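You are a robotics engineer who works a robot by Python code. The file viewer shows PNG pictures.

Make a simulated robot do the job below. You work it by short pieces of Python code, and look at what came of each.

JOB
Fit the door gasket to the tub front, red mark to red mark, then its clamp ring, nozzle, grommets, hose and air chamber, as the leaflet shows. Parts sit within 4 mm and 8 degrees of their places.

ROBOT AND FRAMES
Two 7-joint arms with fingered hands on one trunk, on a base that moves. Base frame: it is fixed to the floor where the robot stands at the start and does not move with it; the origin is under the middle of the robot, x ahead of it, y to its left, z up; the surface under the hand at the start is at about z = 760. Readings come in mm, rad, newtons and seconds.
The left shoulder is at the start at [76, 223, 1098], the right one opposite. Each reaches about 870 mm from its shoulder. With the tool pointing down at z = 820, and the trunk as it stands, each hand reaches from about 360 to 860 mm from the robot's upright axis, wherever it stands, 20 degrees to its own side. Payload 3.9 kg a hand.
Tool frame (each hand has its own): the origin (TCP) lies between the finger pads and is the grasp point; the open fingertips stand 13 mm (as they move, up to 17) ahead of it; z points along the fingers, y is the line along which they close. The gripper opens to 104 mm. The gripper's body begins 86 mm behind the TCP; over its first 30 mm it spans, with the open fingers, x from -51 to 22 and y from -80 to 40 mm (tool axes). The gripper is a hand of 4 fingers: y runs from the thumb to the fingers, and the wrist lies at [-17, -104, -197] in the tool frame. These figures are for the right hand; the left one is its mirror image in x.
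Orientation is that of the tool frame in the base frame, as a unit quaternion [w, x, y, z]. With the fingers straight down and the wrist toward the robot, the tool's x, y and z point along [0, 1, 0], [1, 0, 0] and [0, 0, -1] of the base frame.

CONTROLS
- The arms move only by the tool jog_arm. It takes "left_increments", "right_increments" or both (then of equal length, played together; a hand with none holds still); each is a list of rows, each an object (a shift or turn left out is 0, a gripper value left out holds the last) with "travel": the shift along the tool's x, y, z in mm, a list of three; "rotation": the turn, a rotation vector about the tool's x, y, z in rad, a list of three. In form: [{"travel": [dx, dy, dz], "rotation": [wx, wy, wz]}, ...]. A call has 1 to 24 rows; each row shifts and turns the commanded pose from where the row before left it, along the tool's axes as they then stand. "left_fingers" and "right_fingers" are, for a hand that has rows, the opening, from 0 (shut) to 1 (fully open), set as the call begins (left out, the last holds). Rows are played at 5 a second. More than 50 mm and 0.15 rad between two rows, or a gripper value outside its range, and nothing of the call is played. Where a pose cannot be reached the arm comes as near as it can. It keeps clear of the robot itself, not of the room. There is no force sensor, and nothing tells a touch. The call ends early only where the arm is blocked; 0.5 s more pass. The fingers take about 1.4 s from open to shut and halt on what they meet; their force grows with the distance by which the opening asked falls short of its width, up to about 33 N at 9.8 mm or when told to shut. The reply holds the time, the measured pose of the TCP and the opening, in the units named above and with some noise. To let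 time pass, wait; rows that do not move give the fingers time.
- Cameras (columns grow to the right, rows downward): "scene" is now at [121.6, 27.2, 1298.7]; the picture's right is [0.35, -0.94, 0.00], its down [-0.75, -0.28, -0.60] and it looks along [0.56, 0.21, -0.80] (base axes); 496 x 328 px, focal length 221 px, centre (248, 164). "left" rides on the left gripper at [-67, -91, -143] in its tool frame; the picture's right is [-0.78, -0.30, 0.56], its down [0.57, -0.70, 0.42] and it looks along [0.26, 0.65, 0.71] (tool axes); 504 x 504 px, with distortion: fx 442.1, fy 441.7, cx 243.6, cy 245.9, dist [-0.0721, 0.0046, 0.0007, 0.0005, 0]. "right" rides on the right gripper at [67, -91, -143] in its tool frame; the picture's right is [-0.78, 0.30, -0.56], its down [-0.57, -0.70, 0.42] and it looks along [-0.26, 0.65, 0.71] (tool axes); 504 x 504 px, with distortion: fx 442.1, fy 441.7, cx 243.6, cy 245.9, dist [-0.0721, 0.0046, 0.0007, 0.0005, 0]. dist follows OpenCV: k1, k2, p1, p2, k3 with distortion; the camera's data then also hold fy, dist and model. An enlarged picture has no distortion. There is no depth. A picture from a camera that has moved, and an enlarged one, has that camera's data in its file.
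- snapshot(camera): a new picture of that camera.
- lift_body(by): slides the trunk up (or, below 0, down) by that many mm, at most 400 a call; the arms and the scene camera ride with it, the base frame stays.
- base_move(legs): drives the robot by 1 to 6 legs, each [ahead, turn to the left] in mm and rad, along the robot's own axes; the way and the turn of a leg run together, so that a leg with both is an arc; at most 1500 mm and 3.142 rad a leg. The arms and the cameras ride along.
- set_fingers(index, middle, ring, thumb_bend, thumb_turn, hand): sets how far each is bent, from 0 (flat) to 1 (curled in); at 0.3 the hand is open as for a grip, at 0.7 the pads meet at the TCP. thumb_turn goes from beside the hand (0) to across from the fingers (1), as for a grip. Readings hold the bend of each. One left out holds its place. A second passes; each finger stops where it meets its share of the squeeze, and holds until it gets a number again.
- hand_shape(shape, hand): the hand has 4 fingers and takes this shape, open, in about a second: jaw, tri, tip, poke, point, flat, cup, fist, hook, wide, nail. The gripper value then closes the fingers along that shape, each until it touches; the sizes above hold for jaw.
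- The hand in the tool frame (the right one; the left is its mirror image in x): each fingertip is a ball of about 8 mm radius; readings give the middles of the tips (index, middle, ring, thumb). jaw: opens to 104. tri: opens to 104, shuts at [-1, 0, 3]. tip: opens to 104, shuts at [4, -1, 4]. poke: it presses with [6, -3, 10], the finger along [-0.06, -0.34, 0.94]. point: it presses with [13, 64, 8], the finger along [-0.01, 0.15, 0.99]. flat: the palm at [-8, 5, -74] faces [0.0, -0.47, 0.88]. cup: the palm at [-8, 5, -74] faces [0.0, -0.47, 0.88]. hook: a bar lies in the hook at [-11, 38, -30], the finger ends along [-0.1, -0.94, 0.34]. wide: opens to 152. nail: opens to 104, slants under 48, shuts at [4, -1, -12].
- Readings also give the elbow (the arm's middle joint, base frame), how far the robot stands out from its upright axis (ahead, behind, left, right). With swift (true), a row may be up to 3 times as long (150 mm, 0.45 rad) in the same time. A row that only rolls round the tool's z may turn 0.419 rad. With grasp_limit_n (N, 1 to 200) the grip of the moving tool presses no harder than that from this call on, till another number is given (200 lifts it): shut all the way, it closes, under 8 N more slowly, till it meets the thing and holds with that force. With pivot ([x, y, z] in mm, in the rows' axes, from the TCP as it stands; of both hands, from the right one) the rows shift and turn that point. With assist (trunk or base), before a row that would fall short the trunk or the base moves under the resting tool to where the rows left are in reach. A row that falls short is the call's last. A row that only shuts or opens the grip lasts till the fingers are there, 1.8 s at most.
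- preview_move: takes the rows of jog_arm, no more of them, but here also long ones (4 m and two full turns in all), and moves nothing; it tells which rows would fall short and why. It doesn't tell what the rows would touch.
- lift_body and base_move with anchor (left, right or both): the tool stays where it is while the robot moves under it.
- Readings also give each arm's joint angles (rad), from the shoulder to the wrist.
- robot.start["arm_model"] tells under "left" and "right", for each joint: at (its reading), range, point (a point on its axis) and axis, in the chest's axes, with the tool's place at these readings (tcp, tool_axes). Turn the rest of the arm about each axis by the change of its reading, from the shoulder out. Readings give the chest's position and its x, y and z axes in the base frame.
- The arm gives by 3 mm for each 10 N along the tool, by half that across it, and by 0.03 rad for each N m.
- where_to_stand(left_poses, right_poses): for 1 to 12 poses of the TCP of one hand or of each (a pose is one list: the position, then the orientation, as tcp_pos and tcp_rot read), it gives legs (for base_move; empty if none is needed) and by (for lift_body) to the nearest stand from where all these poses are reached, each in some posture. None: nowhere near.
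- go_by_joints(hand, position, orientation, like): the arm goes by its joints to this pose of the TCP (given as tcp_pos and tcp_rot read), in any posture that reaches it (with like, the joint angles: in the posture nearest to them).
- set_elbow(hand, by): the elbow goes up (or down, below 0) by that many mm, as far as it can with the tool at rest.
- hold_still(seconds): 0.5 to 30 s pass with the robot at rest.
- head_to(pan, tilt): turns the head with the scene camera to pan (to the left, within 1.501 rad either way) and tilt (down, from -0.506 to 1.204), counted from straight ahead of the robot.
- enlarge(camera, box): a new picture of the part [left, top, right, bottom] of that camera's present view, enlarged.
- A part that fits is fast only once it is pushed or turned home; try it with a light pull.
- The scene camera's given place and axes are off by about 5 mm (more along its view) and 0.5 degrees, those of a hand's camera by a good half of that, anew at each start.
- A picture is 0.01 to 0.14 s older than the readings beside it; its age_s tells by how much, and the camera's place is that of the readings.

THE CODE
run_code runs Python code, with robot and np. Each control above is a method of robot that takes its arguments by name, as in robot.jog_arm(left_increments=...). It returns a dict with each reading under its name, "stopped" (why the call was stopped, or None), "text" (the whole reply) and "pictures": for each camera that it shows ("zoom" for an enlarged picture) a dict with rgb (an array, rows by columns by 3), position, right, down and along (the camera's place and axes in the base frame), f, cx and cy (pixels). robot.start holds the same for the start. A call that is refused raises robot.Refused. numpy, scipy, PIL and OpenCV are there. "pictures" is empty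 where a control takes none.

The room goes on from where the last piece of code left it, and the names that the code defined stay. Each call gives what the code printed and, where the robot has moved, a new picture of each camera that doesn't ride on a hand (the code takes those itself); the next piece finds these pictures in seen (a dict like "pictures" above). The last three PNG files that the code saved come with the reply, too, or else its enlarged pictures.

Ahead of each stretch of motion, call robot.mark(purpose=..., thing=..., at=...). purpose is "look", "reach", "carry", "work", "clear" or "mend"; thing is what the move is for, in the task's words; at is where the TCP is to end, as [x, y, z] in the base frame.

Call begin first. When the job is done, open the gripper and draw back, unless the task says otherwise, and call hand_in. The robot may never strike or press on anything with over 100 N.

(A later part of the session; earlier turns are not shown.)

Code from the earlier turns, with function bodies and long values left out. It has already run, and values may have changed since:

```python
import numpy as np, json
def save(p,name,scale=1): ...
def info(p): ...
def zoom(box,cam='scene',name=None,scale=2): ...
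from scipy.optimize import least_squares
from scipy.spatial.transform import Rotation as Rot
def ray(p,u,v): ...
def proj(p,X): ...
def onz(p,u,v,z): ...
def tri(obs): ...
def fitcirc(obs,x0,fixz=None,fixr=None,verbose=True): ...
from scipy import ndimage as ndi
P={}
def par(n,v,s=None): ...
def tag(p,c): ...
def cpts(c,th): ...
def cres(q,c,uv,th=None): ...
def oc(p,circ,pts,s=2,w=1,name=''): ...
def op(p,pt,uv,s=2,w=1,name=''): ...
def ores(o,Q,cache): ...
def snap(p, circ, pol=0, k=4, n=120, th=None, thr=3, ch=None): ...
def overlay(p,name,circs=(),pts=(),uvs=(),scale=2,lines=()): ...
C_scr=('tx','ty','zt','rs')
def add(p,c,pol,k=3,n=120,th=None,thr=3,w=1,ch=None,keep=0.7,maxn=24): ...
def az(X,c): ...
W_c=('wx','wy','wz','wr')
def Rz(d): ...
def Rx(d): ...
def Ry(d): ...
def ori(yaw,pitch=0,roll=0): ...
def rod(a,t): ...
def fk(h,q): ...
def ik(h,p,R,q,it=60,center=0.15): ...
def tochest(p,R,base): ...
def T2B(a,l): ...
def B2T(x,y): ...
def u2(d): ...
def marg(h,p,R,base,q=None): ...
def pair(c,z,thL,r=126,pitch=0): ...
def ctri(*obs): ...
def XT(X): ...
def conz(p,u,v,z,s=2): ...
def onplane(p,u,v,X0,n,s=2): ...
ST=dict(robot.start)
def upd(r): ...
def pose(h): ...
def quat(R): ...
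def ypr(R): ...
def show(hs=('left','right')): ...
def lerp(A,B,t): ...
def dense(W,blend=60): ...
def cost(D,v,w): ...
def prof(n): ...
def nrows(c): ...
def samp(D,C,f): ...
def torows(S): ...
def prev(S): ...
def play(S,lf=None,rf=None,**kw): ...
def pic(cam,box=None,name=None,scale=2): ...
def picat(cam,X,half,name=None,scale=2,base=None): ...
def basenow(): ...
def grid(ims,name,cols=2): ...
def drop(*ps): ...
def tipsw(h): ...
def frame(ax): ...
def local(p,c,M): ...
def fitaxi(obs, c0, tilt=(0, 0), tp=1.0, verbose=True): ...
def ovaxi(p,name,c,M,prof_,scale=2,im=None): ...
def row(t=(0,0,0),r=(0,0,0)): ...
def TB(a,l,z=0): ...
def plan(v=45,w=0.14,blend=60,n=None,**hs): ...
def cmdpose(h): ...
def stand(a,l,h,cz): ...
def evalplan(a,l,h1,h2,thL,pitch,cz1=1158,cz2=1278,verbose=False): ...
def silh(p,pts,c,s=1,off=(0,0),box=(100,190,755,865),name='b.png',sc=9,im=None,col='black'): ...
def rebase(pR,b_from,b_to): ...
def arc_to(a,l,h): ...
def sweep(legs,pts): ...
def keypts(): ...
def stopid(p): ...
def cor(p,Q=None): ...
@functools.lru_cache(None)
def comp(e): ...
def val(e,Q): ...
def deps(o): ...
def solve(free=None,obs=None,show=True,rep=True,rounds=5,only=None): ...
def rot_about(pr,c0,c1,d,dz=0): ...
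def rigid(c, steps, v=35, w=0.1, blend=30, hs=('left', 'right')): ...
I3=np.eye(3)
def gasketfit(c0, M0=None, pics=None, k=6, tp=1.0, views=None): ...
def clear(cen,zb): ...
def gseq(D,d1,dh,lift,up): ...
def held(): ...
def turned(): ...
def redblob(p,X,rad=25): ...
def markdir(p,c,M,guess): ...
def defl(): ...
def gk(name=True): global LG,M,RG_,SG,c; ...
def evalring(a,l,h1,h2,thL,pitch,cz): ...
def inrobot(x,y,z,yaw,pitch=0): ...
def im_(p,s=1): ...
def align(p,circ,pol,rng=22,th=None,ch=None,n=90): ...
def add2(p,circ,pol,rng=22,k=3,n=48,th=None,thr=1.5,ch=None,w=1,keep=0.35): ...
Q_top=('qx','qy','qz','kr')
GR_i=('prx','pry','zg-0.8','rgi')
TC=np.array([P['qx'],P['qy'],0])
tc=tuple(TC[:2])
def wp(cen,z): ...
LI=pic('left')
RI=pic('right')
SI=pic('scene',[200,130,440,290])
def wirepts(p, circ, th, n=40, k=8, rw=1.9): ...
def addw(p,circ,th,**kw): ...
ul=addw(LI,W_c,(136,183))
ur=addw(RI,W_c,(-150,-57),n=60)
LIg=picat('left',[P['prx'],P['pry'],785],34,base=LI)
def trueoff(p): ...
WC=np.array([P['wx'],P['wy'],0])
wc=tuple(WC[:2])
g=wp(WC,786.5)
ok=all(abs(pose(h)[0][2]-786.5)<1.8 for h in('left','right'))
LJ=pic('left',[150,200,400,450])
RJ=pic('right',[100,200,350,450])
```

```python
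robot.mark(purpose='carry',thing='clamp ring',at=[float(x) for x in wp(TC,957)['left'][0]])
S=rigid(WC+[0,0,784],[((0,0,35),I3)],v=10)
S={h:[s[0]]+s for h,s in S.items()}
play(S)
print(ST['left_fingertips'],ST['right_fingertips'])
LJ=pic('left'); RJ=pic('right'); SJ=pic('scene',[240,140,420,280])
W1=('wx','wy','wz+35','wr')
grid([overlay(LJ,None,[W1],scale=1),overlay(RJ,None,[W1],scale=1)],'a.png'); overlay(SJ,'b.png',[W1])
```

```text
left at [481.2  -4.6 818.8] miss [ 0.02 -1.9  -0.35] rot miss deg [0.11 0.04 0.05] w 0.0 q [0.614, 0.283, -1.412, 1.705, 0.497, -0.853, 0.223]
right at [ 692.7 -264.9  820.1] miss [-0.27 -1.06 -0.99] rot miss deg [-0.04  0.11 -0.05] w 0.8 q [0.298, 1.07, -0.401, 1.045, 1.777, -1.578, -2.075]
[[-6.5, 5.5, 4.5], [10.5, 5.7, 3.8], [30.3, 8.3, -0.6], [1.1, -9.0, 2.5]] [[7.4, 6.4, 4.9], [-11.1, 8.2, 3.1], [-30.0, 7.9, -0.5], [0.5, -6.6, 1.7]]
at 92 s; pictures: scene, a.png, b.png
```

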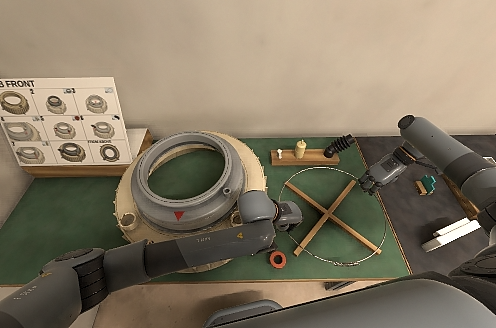

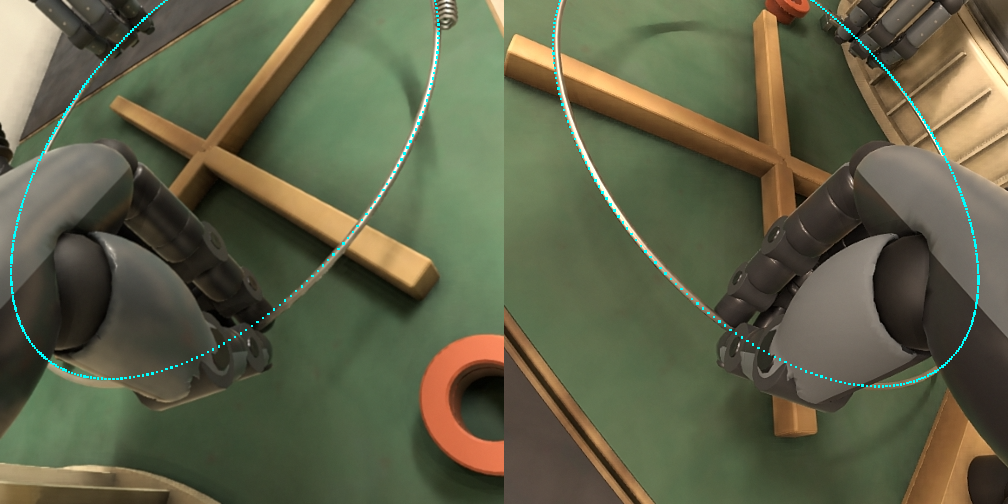

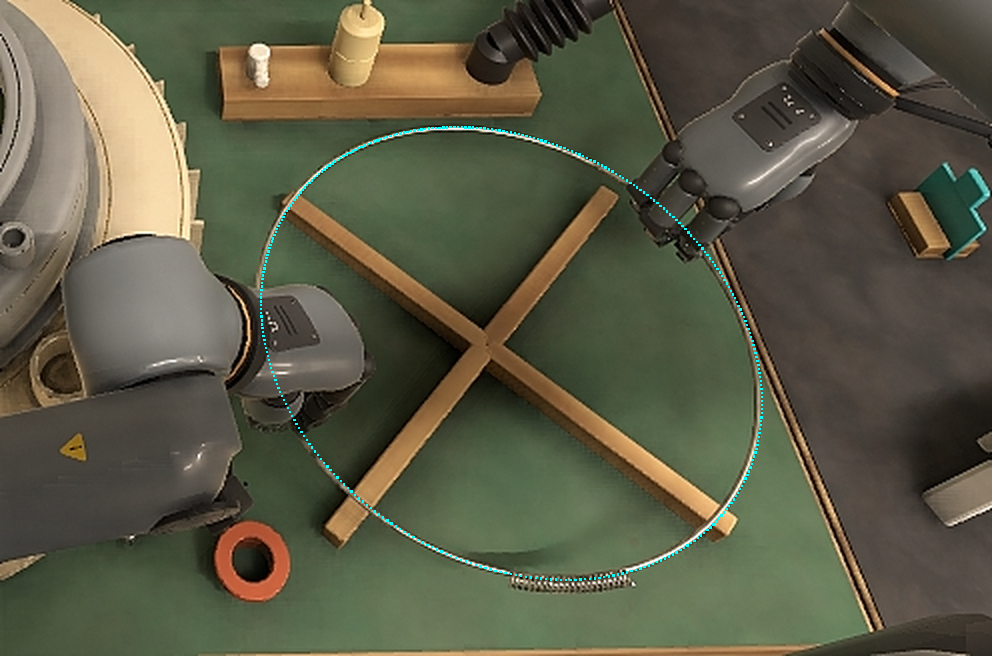

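```python
cw=WC+[-1,0,818]; d=TC-cw*[1,1,0]
S=rigid(cw,[(np.array([0,0,1010-818.]),I3),(d+[0,0,1010-818],I3),(d+[0,0,975-818],I3)],v=36,blend=[70,22])
r=prev(S)
if 'fall short' not in r['text']:
    play(S); print(ST['left_fingertips'],ST['right_fingertips'])
    par('vx',TC[0]); par('vy',TC[1]); par('vz',975); V_c=('vx','vy','vz','wr')
    LJ=pic('left'); RJ=pic('right'); SJ=pic('scene',[110,115,290,260])
    overlay(LJ,'a.png',[V_c,Q_top],scale=1.5); overlay(RJ,'b.png',[V_c,Q_top],scale=1.5); overlay(SJ,'c.png',[V_c,Q_top])
```

```text
21 rows: every row is in reach
left fingertips at the last pose, as now bent (base frame): [[422.0, 447.0, 971.0], [437.0, 457.0, 972.0], [453.0, 468.0, 976.0], [420.0, 463.0, 973.0]]
right fingertips at the last pose, as now bent (base frame): [[626.0, 194.0, 972.0], [639.0, 207.0, 974.0], [654.0, 219.0, 977.0], [640.0, 188.0, 975.0]]
left at [426.7 454.3 976. ] miss [ 2.09 -0.71  0.51] rot miss deg [0.11 0.04 0.16] w 0.0 q [0.419, 1.232, -0.508, 1.909, 1.745, -1.127, -0.86]
right at [636.  193.6 975.2] miss [-0.16  0.15 -1.91] rot miss deg [-0.03  0.12 -0.05] w 0.0 q [0.857, 0.665, -0.733, 1.487, 1.599, -1.396, -1.035]
[[-6.8, 7.8, 5.5], [11.5, 3.7, 3.2], [30.3, 8.3, -0.6], [-1.9, -1.2, 0.3]] [[7.3, 3.7, 3.7], [-10.8, 5.2, 2.9], [-29.4, 6.1, -1.3], [-1.1, -3.2, 0.8]]
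at 97 s; pictures: scene, a.png, b.png, c.png
```

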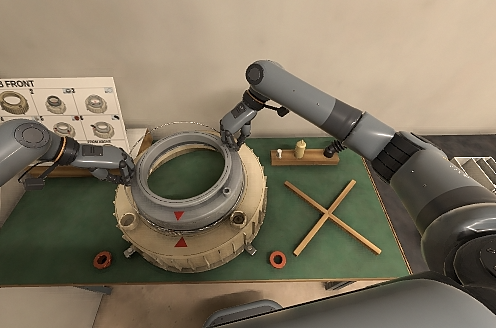

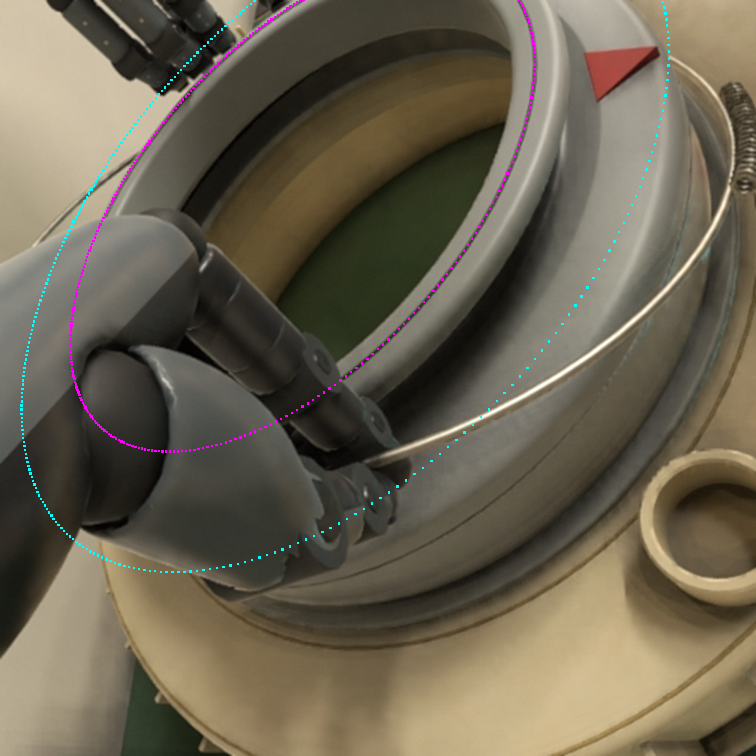

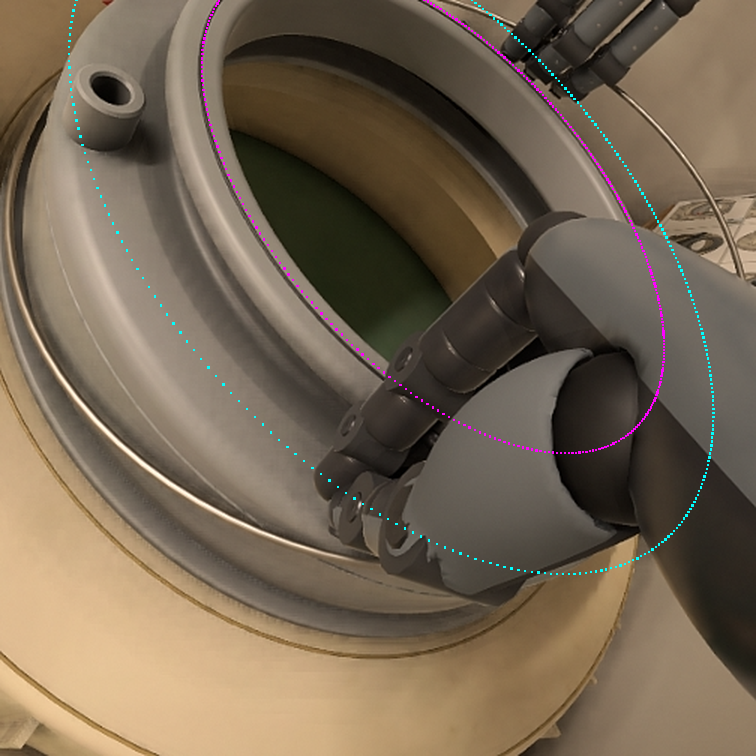

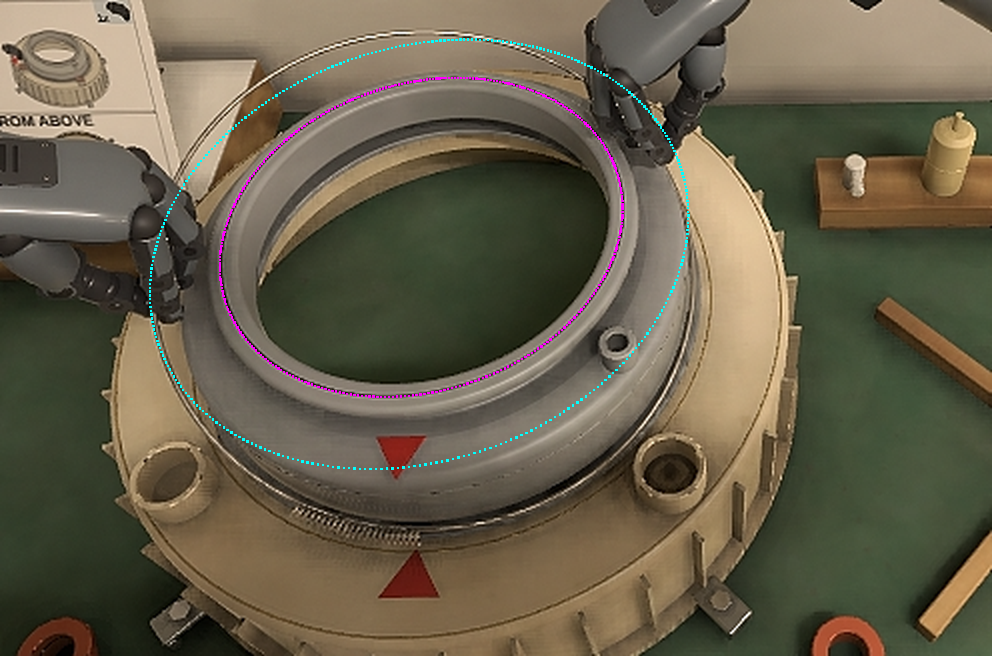

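```python
ob=[(SJ,0,P['wr'],[(430,31),(330,50),(240,105),(185,180),(170,385),(230,465),(290,508),(440,535),(550,508),(650,430),(690,340),(590,78),(520,45)],2),
(LJ,0,P['wr'],[(380,460),(480,418),(600,355),(690,265),(730,180),(720,100),(675,58),(35,243),(80,195),(135,155)],1.5),
(RJ,0,P['wr'],[(45,105),(12,180),(15,270),(60,370),(150,470),(270,535),(370,562),(620,88),(690,165),(742,270),(510,22)],1.5)]
cr,Mr=fitaxi(ob,TC+[0,0,950],tilt=(-0.2,-0.2),tp=5)
def ringtable(cr,Mr,step=20):
    X=cpts((0,0,0,P['wr']),np.radians(np.arange(0,360,step)))@Mr.T+cr
    return [(round(az(x,tc)[0]),round(az(x,tc)[1],1),round(x[2],1)) for x in X]
print(cr-TC,ringtable(cr,Mr))
for h in('left','right'): print(h,[np.round([*az(t,tc),t[2]],1).tolist() for t in tipsw(h)])
X=cpts((0,0,0,P['wr']),np.radians(np.arange(0,360,.5)))@Mr.T+cr
for h in('left','right'):
    p,R=pose(h); Y=(X-p)@R; Y=Y[np.linalg.norm(Y,axis=1)<60]
    print(h,[Y[np.argmin(np.abs(Y[:,0]-x_))].round(1).tolist() for x_ in(-30,-10,0,10,30)] if len(Y) else None)
ovaxi(SJ,'a.png',cr,Mr,[(0,P['wr'])])
a=picat('left',pose('left')[0],45); b=picat('right',pose('left')[0],45); c_=picat('scene',pose('left')[0],45); d_=picat('right',pose('right')[0],50)
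grid([ovaxi(x,None,cr,Mr,[(0,P['wr'])],1) for x in(a,b,c_,d_)],'b.png')
sp=pic('scene',[145,215,205,255],'c.png')
```

```text
centre [516.23 308.52 951.84] tilt deg x,y [-11.36 -20.73] rms 1.85
[-13.86 -14.43 951.84] [(-5, 152.1, 985.0), (16, 143.1, 1002.7), (40, 136.7, 1014.2), (64, 135.8, 1018.2), (89, 141.2, 1014.2), (111, 151.1, 1002.7), (131, 162.2, 985.0), (149, 171.6, 963.3), (167, 177.6, 940.3), (-175, 179.7, 918.6), (-157, 178.8, 901.0), (-139, 176.5, 889.5), (-120, 174.3, 885.5), (-100, 172.9, 889.5), (-81, 172.1, 901.0), (-62, 170.6, 918.7), (-44, 167.0, 940.3), (-25, 160.7, 963.4)]
left [[130.6, 159.4, 970.5], [124.2, 164.1, 972.8], [117.4, 162.4, 976.6], [128.9, 168.3, 975.7]]
right [[-53.2, 163.6, 971.5], [-46.9, 162.4, 972.3], [-40.3, 163.8, 976.4], [-50.3, 170.4, 974.4]]
left [[-30.0, 2.9, -0.7], [-9.4, 4.7, -8.5], [0.1, 6.5, -12.0], [9.5, 8.9, -15.3], [30.6, 16.7, -22.4]]
right [[-30.0, 4.0, 30.2], [-10.2, -0.3, 38.8], [0.6, -1.5, 43.3], [10.2, -1.9, 47.1], [26.6, -1.0, 53.5]]
at 97 s; pictures: a.png, b.png, c.png
```

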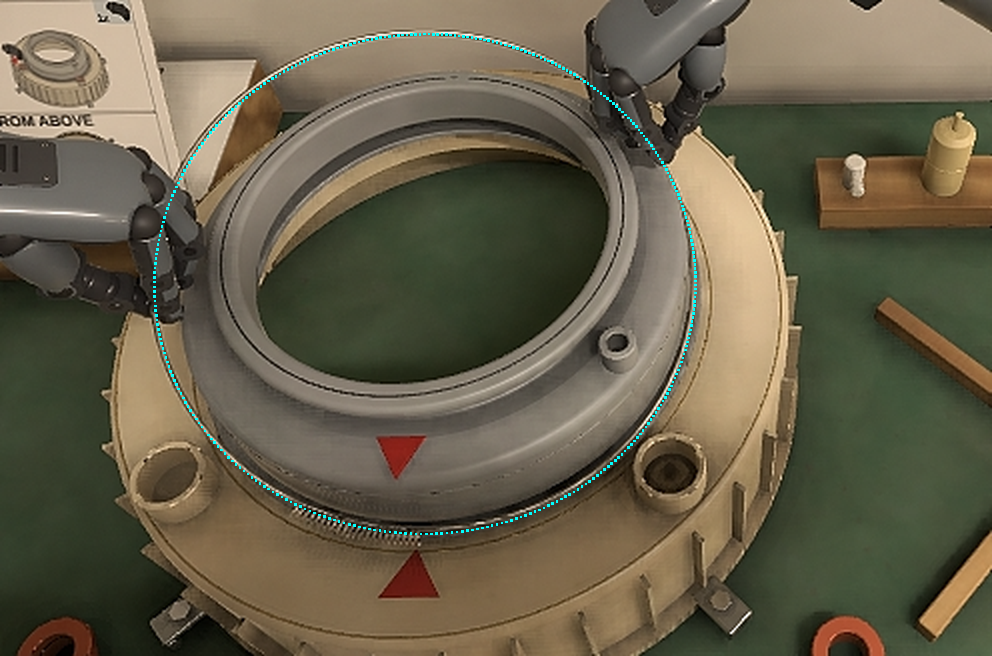

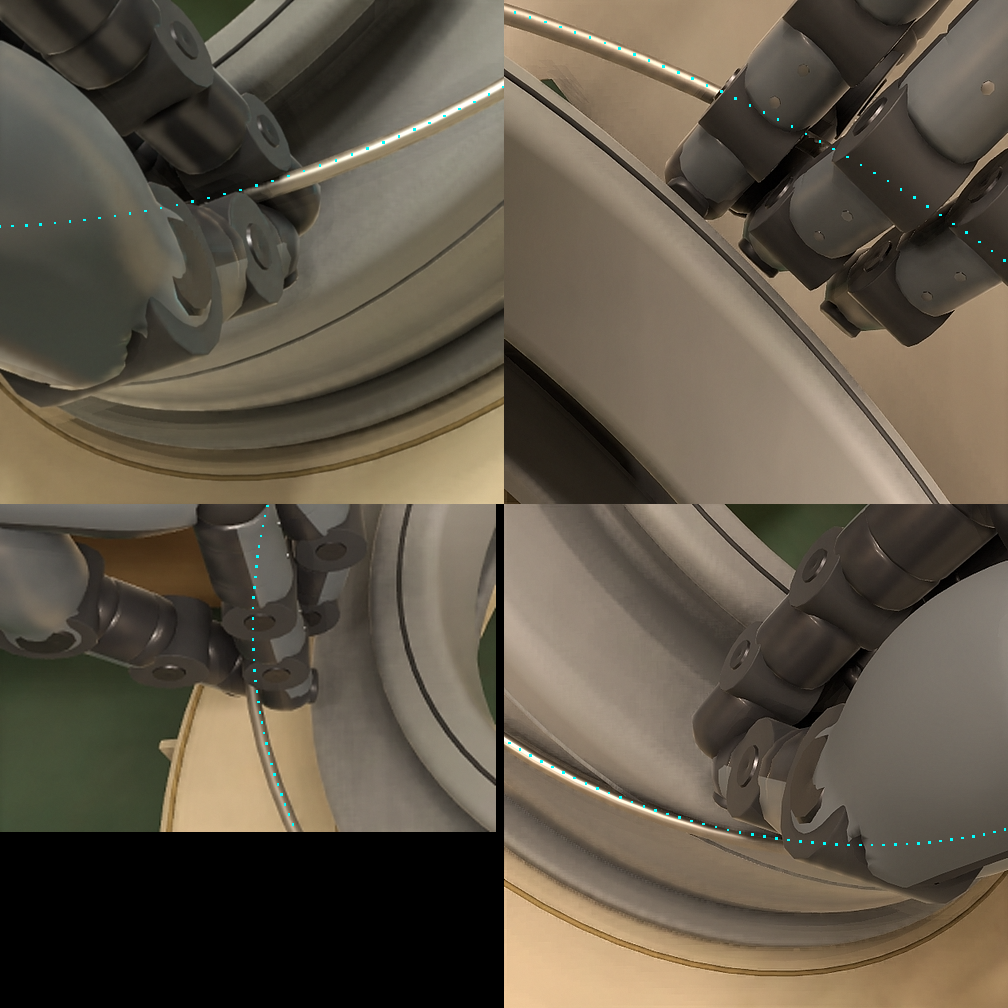

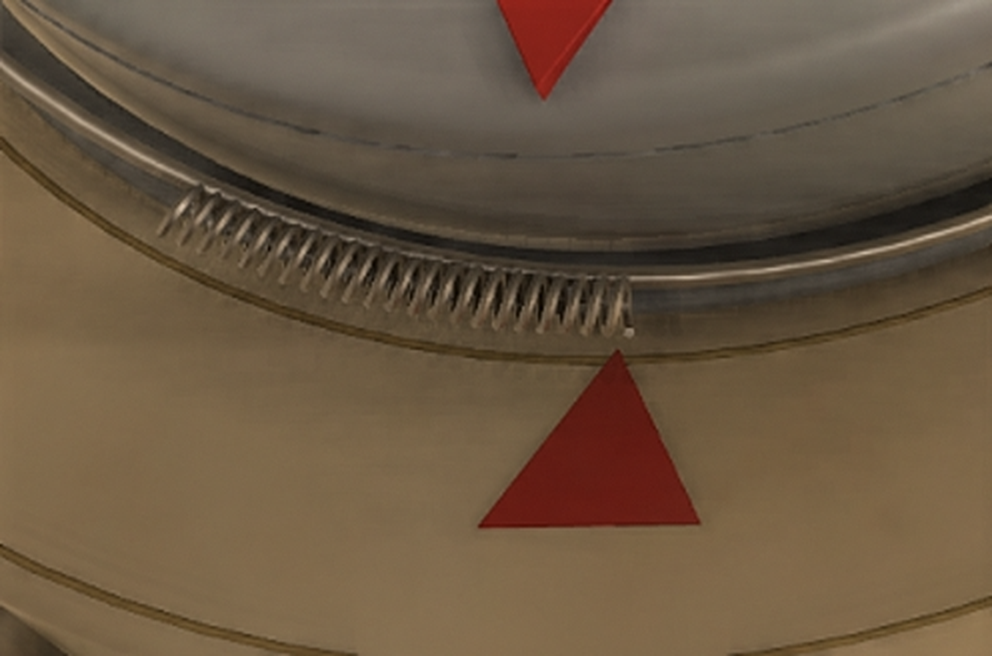

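```python
def fakepic(p_,c,M):
    q=local(p_,c,M); f=dict(q); f.update(rgb=p_['rgb'],cam='id',sid='id',M=np.stack([q['right'],q['down'],q['along']],1)); return f
def visible(p_,X):
    # not hidden by the gasket / tub (rough solid of revolution)
    o=cor(p_)['position']; t=np.linspace(0.02,1,80)[:,None,None]; Y=X[None]+(o-X)[None]*t*0.6
    r_=np.hypot(Y[...,0]-tc[0],Y[...,1]-tc[1]); z=Y[...,2]
    hid=((z<945)&(r_<165))|((z<978)&(r_<138)&(r_>115))
    return ~hid.any(0)
def ringfit(c,M,pics,ks=(5,2.5),thr=2.5):
    for k in ks:
        obs=[]
        for p_ in pics:
            f=fakepic(p_,c,M); U=snap(f,(0,0,0,P['wr']),'b',k=k,n=180,thr=thr)
            if len(U)<5: continue
            r_,t=cres(f,(0,0,0,P['wr']),U); X=cpts((0,0,0,P['wr']),t)@M.T+c; ok=visible(p_,X)&(np.abs((np.degrees(np.arctan2(X[:,1]-c[1],X[:,0]-c[0]))-SPR+180)%360-180)>15)
            if ok.sum()>4: obs.append((p_,0,P['wr'],U[ok],1))
        c,M=fitaxi(obs,c,tilt=M[:2,2]/M[2,2],tp=5,verbose=False)
    res=[cres(local(o[0],c,M),(0,0,0,P['wr']),o[3])[0] for o in obs]
    print('ring centre-TC',c-TC,'tilt',np.degrees(np.arccos(M[2,2])).round(1),'low side',round(np.degrees(np.arctan2(M[1,2],M[0,2]))),'n',[len(x) for x in res],'median res',[np.median(np.abs(x)).round(2) for x in res])
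    return c,M,obs
SPR=-175
for p_ in (LJ,RJ):
    add2(p_,Q_top,'d',rng=4,th=(130,230) if p_ is LJ else (-150,-60),thr=2)
add2(SJ,Q_top,'d',rng=2,n=120,thr=2); add2(RJ,C_scr,'d',rng=4,th=(-100,-45),thr=1); add2(LJ,C_scr,'d',rng=4,th=(120,150),thr=1)
solve(only='q',rounds=2)
print([cres(local(o[0],cr,Mr),(0,0,0,P['wr']),np.array(o[3])/o[4])[0].round(1) for o in ob])
cr,Mr,obs=ringfit(cr,Mr,[SJ,LJ,RJ])
X=cpts((0,0,0,P['wr']),np.radians(np.arange(0,360,2)))@Mr.T+cr
T=np.array([(*az(x,tc),x[2]) for x in X]); print(T[(T[:,2]>925)&(T[:,2]<960)].round(1).tolist(),T[np.argmin(T[:,2])])
def level(M): 
    ax=np.cross(M[:,2],[0,0,1]); s=np.linalg.norm(ax); return Rot.from_rotvec(ax/max(s,1e-9)*np.arcsin(s)).as_matrix()
def springdir(p_,ends,c,M,s=2):
    a=[az(level(M)@(onplane(p_,u,v,c,M[:,2],s)-c),(0,0))[0]%360 for u,v in ends]; return np.round(a,1),np.mean(a)-360
print(springdir(sp,[(182,210),(632,305)],cr,Mr))
grid([ovaxi(o[0],None,cr,Mr,[(0,P['wr'])],1,im=overlay(o[0],None,uvs=[o[3]],scale=1)) for o in obs],'a.png')
```

```text
qx=530.2±0.3, qy=323.0±0.4, qz=976.6±1.4
[array([-1.9, -0.3,  1. ,  2.6, -4.1, -3.2, -3.8, -1.2, -1.9, -3.2, -0.9, -3.7, -2.6]), array([-1.6, -0.2, -1. ,  1. ,  2.2, -0.2, -1.8,  1. ,  0. ,  1. ]), array([ 2.3,  2. ,  2.9,  3.3,  1.3,  1. ,  0.6, -1.5, -0.1, -1. , -1.1])]
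ring centre-TC [-12.38 -12.59 953.61] tilt 22.3 low side -117 n [123, 51, 77] median res [0.24, 0.18, 0.11]
[[153.9, 173.2, 958.9], [155.7, 173.8, 956.6], [157.5, 174.3, 954.4], [159.3, 174.9, 952.2], [161.0, 175.3, 950.0], [162.8, 175.8, 947.7], [164.6, 176.2, 945.5], [166.3, 176.6, 943.3], [168.1, 176.9, 941.1], [169.9, 177.2, 939.0], [171.6, 177.5, 936.8], [173.4, 177.7, 934.7], [175.2, 177.9, 932.5], [176.9, 178.1, 930.4], [178.7, 178.2, 928.4], [-179.5, 178.3, 926.4], [-56.5, 169.2, 926.9], [-54.6, 168.9, 928.9], [-52.7, 168.6, 931.0], [-50.9, 168.3, 933.1], [-49.0, 168.0, 935.2], [-47.1, 167.6, 937.4], [-45.3, 167.2, 939.5], [-43.4, 166.8, 941.7], [-41.5, 166.4, 943.9], [-39.6, 165.9, 946.1], [-37.8, 165.5, 948.3], [-35.9, 164.9, 950.6], [-34.0, 164.4, 952.8], [-32.1, 163.8, 955.0], [-30.2, 163.3, 957.3], [-28.3, 162.6, 959.5]] [-119.85  172.98  889.77]
(array([175.1, 199. ]), -172.94136728112778)
at 97 s; pictures: a.png
```

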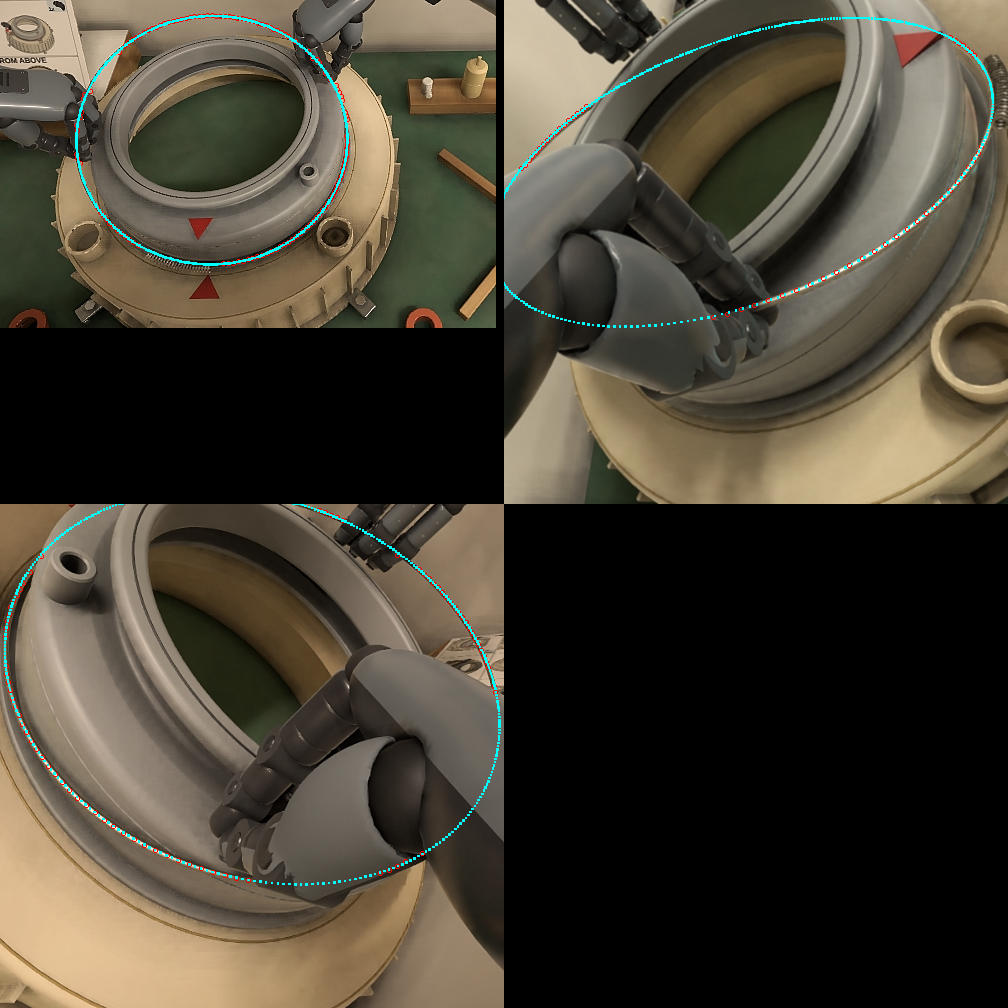

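```python
def ringpt(c,M,azi):
    T=np.radians(np.arange(0,360,.1)); X=cpts((0,0,0,P['wr']),T)@M.T+c; a=np.degrees(np.arctan2(X[:,1]-tc[1],X[:,0]-tc[0]))
    i=np.argmin(np.abs((a-azi+180)%360-180)); t=X[(i+1)%len(X)]-X[i-1]; return X[i],t/np.linalg.norm(t)
Xp,tp_=ringpt(cr,Mr,50); print(Xp,tp_,az(Xp,tc))
zz=np.array([0,0,-1.]); zz-=tp_*(zz@tp_); zz/=np.linalg.norm(zz); Rp=np.stack([tp_,np.cross(zz,tp_),zz],1); print(ypr(Rp))
Pp=Xp-Rp@[0,0,3.3]
p,R=cmdpose('right')
S=plan(right=[(p+[0,0,95],R),(Pp+[0,0,55],Rp),(Pp+[0,0,24],Rp)],blend=30,v=36)
r=prev(S)
robot.mark(purpose='mend',thing='clamp ring, slipped and hanging tilted round the gasket',at=[float(x) for x in Pp])
if 'fall short' not in r['text']:
    play(S,rf=0.25); print([XT(p_).round() for p_ in keypts()])
    LJ=pic('left'); RJ=pic('right'); SJ=pic('scene',[110,105,290,260])
    ovaxi(RJ,'a.png',cr,Mr,[(0,P['wr'])],1.5,im=overlay(RJ,None,[Q_top],pts=[tuple(t) for t in tipsw('right')],scale=1.5)); ovaxi(SJ,'b.png',cr,Mr,[(0,P['wr'])])
```

```text
[ 619.36  429.4  1016.02] [-0.78  0.62  0.08] (50.019236050713396, 138.9289443809472)
[51.33  0.    4.57]
15 rows: every row is in reach
right fingertips at the last pose, as now bent (base frame): [[616.0, 437.0, 1040.0], [631.0, 427.0, 1040.0], [647.0, 415.0, 1042.0], [618.0, 426.0, 1043.0]]
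right at [ 622.3  429.9 1042.8] miss [ 2.74  0.66 -0.51] rot miss deg [ 0.14  0.13 -0.16] w 26.6 q [1.18, 0.19, -0.993, 1.182, 0.716, -1.127, 0.764]
[array([540., 312., 978.]), array([ 515.,  414., 1175.]), array([ 170.,  481., 1207.]), array([ 720.,  233., 1043.]), array([ 653.,  147., 1238.]), array([ 469., -151., 1195.])]
at 101 s; pictures: scene, a.png, b.png
```

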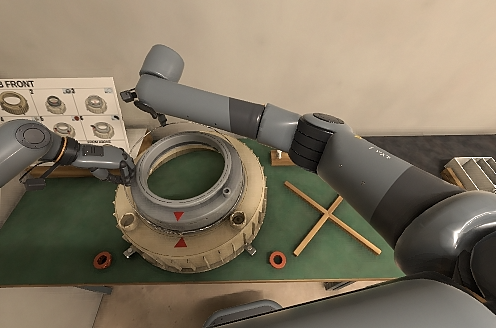

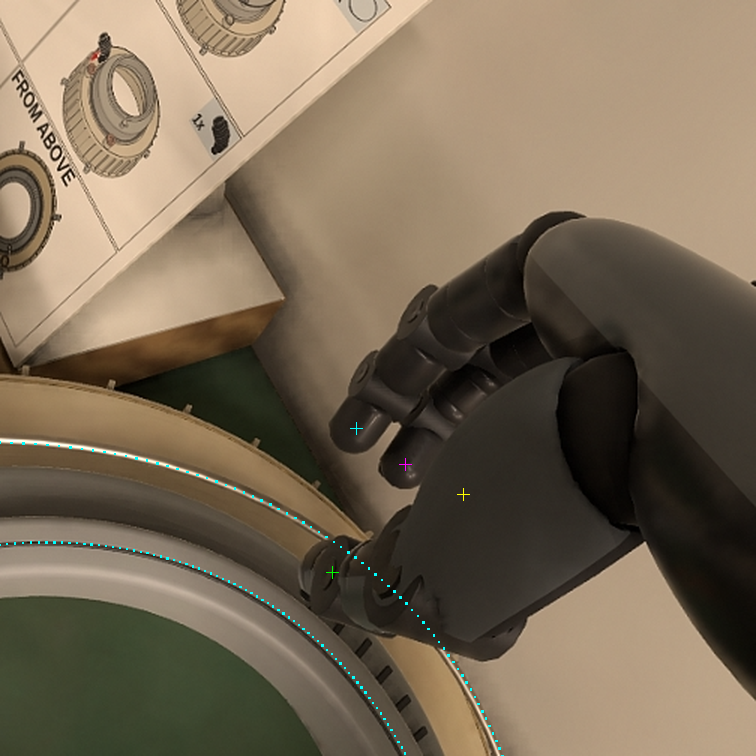

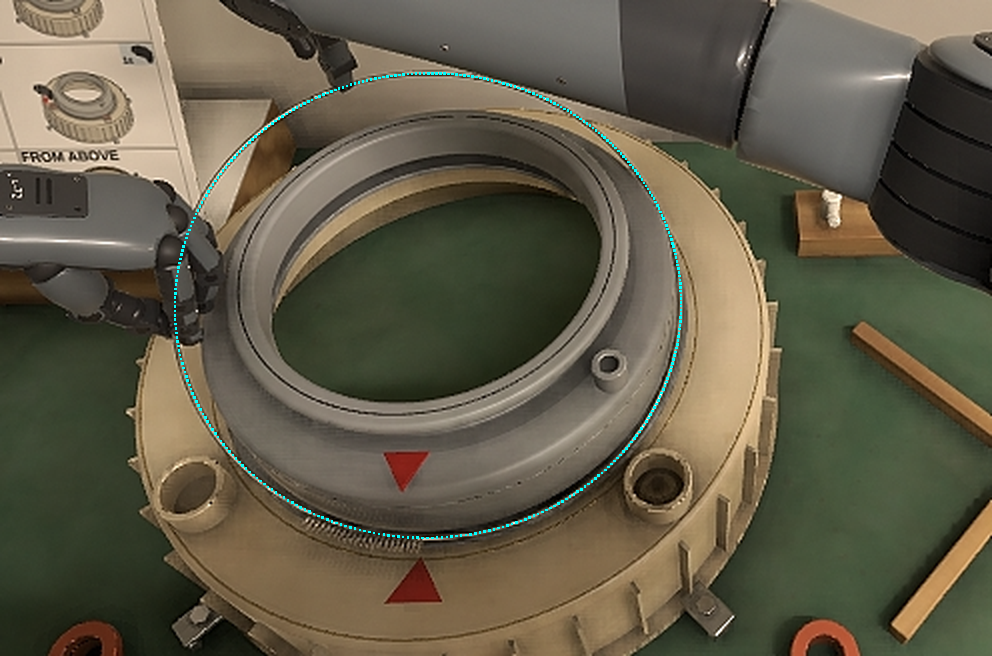

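```python
play(plan(right=[(Pp+[-1.3,-0.3,0.2],Rp)],v=10))
RJ=pic('right',[100,200,350,450]); a=ovaxi(RJ,None,cr,Mr,[(0,P['wr'])],1)
upd(robot.jog_arm(right_increments=[row()],right_fingers=0.01,grasp_limit_n=12))
show(['right']); print(ST['right_fingertips'])
RJ2=pic('right',[100,200,350,450]); SJ=pic('scene',[110,105,290,260]); LJ=pic('left'); RJ=pic('right')
cr,Mr,obs=ringfit(cr,Mr,[SJ,LJ,RJ])
def wireintool(h):
    X=cpts((0,0,0,P['wr']),np.radians(np.arange(0,360,.2)))@Mr.T+cr; p,R=pose(h); Y=(X-p)@R; Y=Y[np.linalg.norm(Y,axis=1)<70]
    print(h,'wire in tool',[Y[np.argmin(np.abs(Y[:,0]-x_))].round(1).tolist() for x_ in(-30,0,30)] if len(Y) else None)
wireintool('right'); wireintool('left')
grid([a,ovaxi(RJ2,None,cr,Mr,[(0,P['wr'])],1),ovaxi(picat('scene',Pp,40),None,cr,Mr,[(0,P['wr'])],1),ovaxi(LJ,None,cr,Mr,[(0,P['wr'])],1)],'a.png')
```

```text
right at [ 617.1  429.2 1018.2] miss [-1.16  0.26 -1.31] rot miss deg [ 0.03  0.17 -0.16] w 26.6 q [1.145, 0.176, -1.016, 1.166, 0.686, -1.091, 0.773]
right [ 618.7  429.5 1020.2] ypr [51.07  0.08  4.71] w 1.3 q [1.147, 0.176, -1.016, 1.166, 0.686, -1.089, 0.771] elbow [488.4, -7.9, 1182.8]
base [86.8, -3.4, 0.477] chest [88.6, -2.4, 1288.2] t 104.1
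[[6.3, 9.3, 2.2], [-11.1, 8.0, 3.6], [-30.0, 3.7, 0.3], [-0.1, -6.6, 2.2]]
ring centre-TC [-12.73 -13.04 954.18] tilt 22.2 low side -119 n [93, 50, 21] median res [0.45, 0.21, 0.51]
right wire in tool [[-29.8, -2.5, 4.1], [0.1, -0.3, 3.4], [29.9, -3.0, 4.8]]
left wire in tool [[-30.2, 1.5, 0.9], [0.0, 4.6, -10.1], [30.0, 13.9, -20.0]]
at 104 s; pictures: scene, a.png
```

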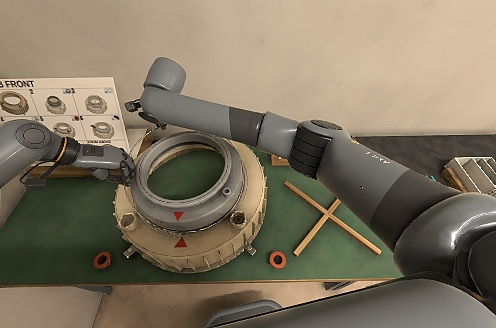

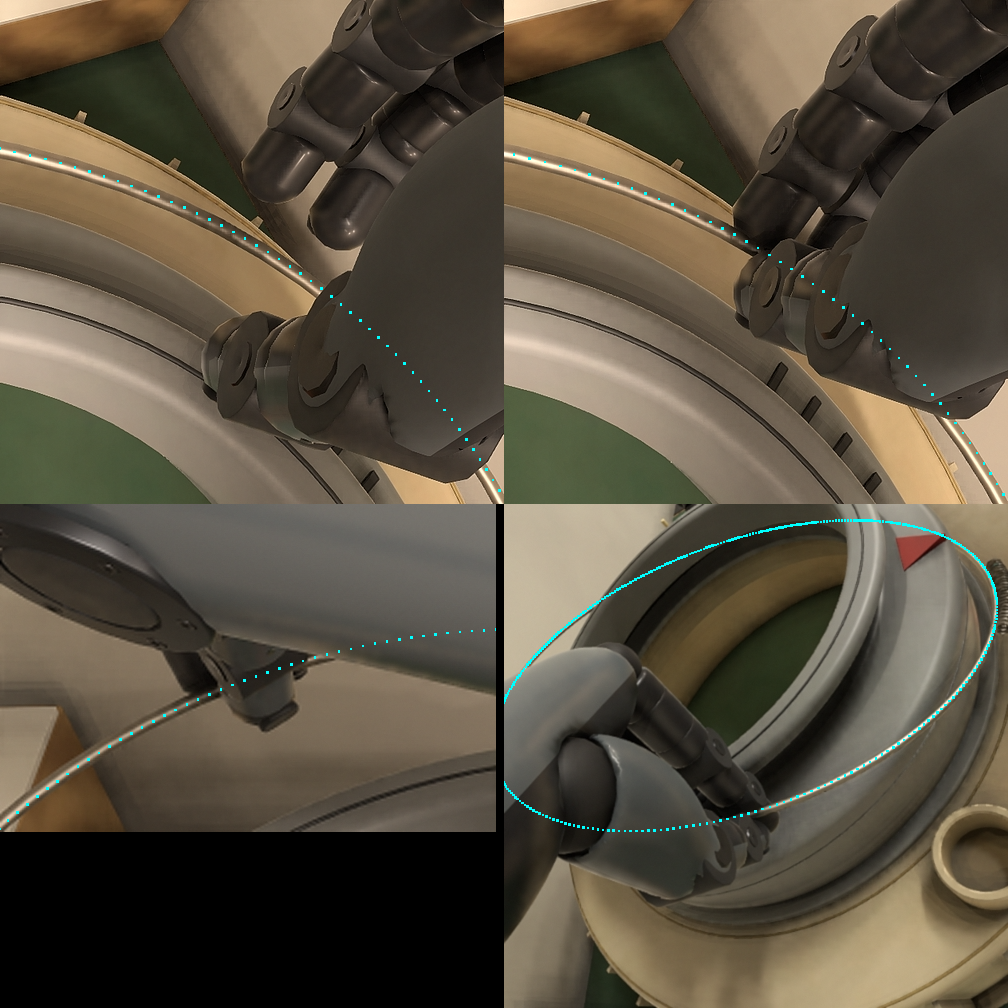

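```python
p,R=cmdpose('left')
S=plan(left=[(p+[0,0,9],R),(p+[0,0,22],R@Rz(11)),(p+u2(130)*8+[0,0,65],R@Rz(11))],v=14,blend=5)
S['left']=[S['left'][0]]*2+S['left']
play(S,lf=0.26)
def look_ring(tag_='a.png'):
    global cr,Mr,SJ,LJ,RJ,sp
    SJ=pic('scene',[110,105,290,270]); LJ=pic('left'); RJ=pic('right'); sp=pic('scene',[150,215,210,255])
    cr,Mr,obs=ringfit(cr,Mr,[SJ,LJ,RJ],ks=(7,4,2.5))
    ovaxi(SJ,'a.png',cr,Mr,[(0,P['wr'])]); grid([ovaxi(LJ,None,cr,Mr,[(0,P['wr'])],1),ovaxi(RJ,None,cr,Mr,[(0,P['wr'])],1)],'b.png'); save(sp,'c.png',2)
    X=cpts((0,0,0,P['wr']),np.radians(np.arange(0,360,30)))@Mr.T+cr; print([(round(az(x,tc)[0]),round(az(x,tc)[1],1),round(x[2],1)) for x in X])
look_ring(); wireintool('right'); print(ST['right_fingertips'])
```

```text
left at [ 419.9  462.4 1041.3] miss [0.54 1.2  0.55] rot miss deg [0.06 0.25 0.03] w 28.2 q [0.536, 1.272, -0.454, 1.874, 1.918, -1.339, -1.002]
ring centre-TC [-14.44 -11.72 951.37] tilt 23.1 low side -119 n [112, 25, 24] median res [1.04, 0.64, 0.21]
[(-4, 150.9, 986.0), (29, 139.8, 1009.6), (65, 138.1, 1017.6), (100, 149.0, 1007.8), (131, 165.0, 982.9), (158, 176.6, 949.6), (-176, 179.7, 916.7), (-149, 176.5, 893.2), (-120, 172.2, 885.2), (-91, 170.1, 894.9), (-62, 168.2, 919.8), (-34, 162.2, 953.1)]
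right wire in tool [[-30.1, -3.3, 2.6], [-0.3, -0.9, 1.9], [30.2, -3.4, 3.2]]
[[6.8, 8.0, 2.9], [-11.3, 6.8, 4.2], [-29.8, 2.8, -1.0], [-0.6, -6.9, 1.9]]
at 108 s; pictures: scene, a.png, b.png, c.png
```

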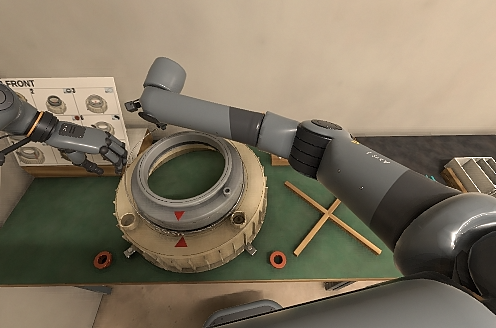

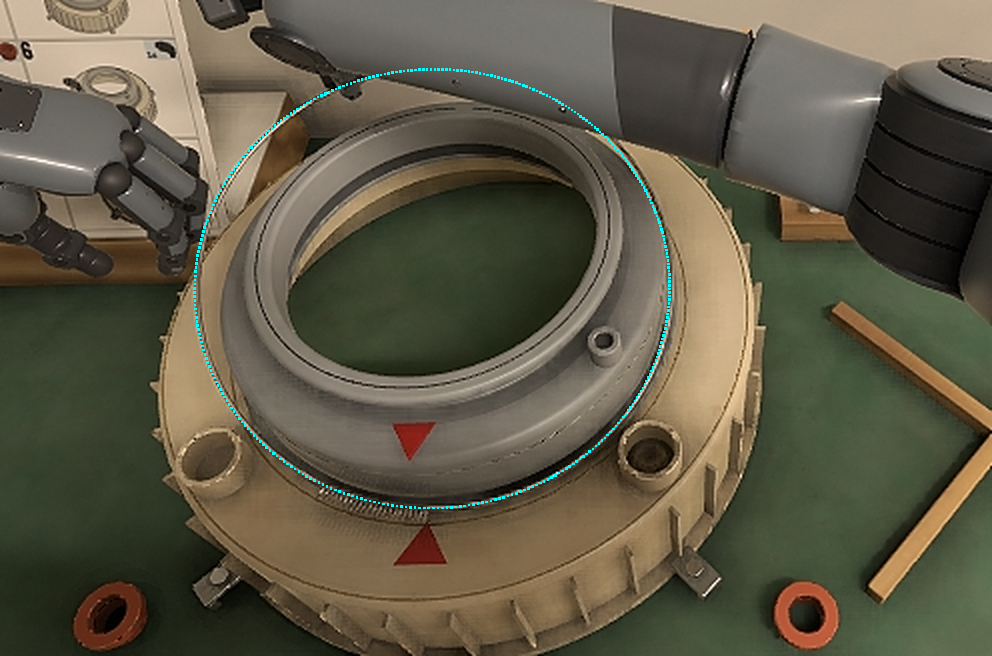

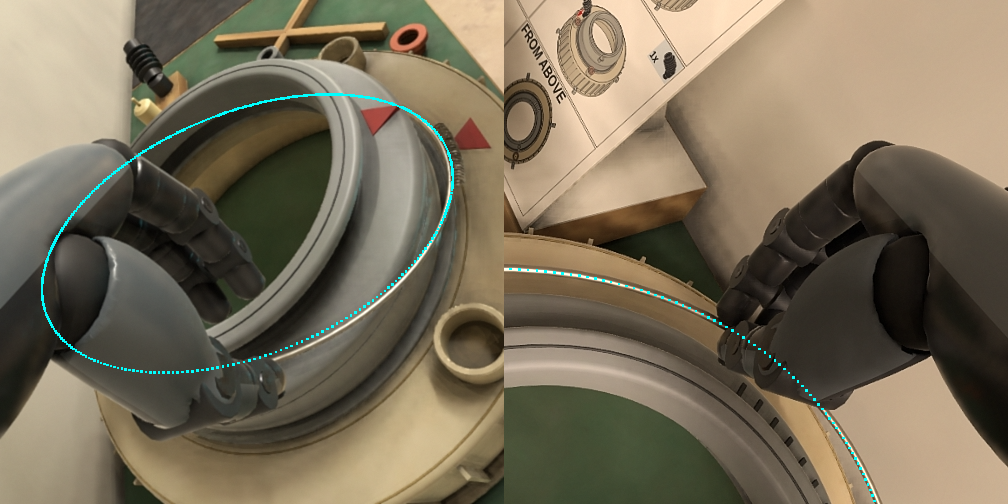

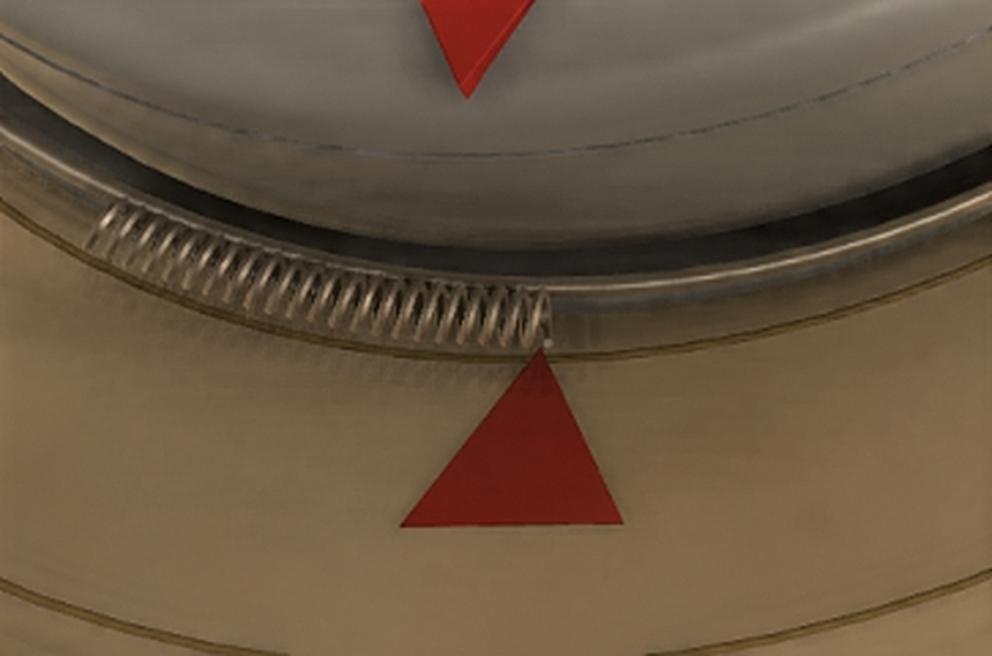

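```python
ob=[(LJ,0,P['wr'],[(275,362),(330,335),(385,290),(425,240),(440,135)],1),(sp,0,P['wr'],[(20,135),(700,281),(850,248),(980,200)],2),(RJ,0,P['wr'],[(20,270),(100,279),(180,305),(340,440),(365,490)],1),(SJ,0,P['wr'],[(230,182),(300,112),(205,350),(560,465),(640,390),(668,260),(650,200)],2)]
cr,Mr=fitaxi(ob,cr,tilt=Mr[:2,2]/Mr[2,2],tp=5)
cr,Mr,obs=ringfit(cr,Mr,[SJ,LJ,RJ,sp],ks=(3,2))
X=cpts((0,0,0,P['wr']),np.radians(np.arange(0,360,30)))@Mr.T+cr; print([(round(az(x,tc)[0]),round(az(x,tc)[1],1),round(x[2],1)) for x in X])
print(springdir(sp,[(105,222),(550,315)],cr,Mr)); wireintool('right')
grid([ovaxi(o[0],None,cr,Mr,[(0,P['wr'])],1,im=overlay(o[0],None,uvs=[o[3]],scale=1)) for o in obs],'a.png')
```

```text
centre [517.02 312.48 950.71] tilt deg x,y [-10.6 -18.1] rms 1.22
ring centre-TC [-13.68 -10.84 949.31] tilt 21.9 low side -120 n [105, 31, 24, 10] median res [0.87, 0.31, 0.21, 0.13]
[(-4, 151.9, 982.7), (29, 141.9, 1004.8), (65, 140.6, 1012.0), (99, 150.7, 1002.4), (130, 165.4, 978.6), (157, 176.1, 947.0), (-177, 179.2, 915.9), (-149, 176.4, 893.8), (-120, 172.6, 886.6), (-91, 170.4, 896.2), (-62, 168.3, 920.0), (-34, 162.4, 951.6)]
(array([175. , 198.9]), -173.06484193051168)
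right wire in tool [[-30.2, -0.9, 7.6], [0.2, 1.7, 7.2], [30.1, -0.9, 8.8]]
at 108 s; pictures: a.png
```

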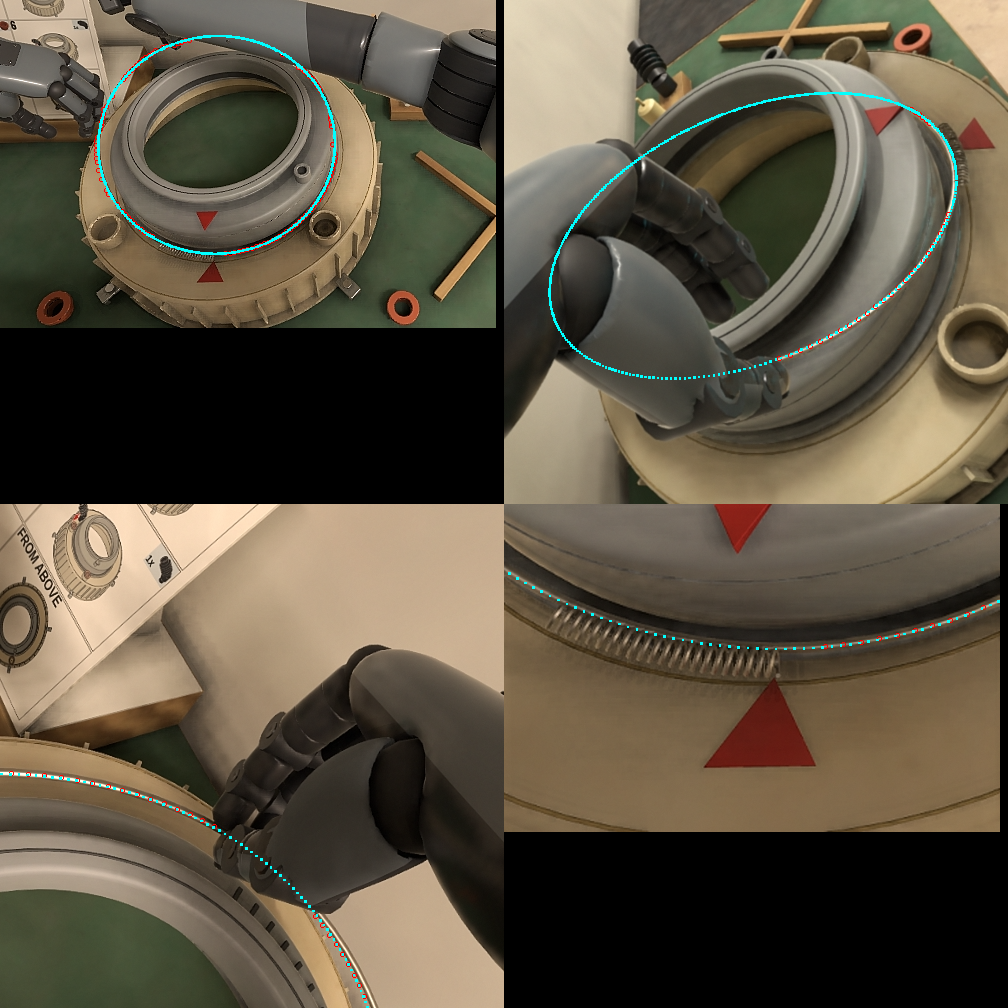

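```python
za=pic('right',[0,200,420,504]); zb=pic('scene',[118,120,190,230]); zc=pic('left',[250,100,490,390])
ovaxi(za,'a.png',cr,Mr,[(0,P['wr'])]); ovaxi(zb,'b.png',cr,Mr,[(0,P['wr'])]); ovaxi(zc,'c.png',cr,Mr,[(0,P['wr'])])
```

```text
at 108 s; pictures: a.png, b.png, c.png
```

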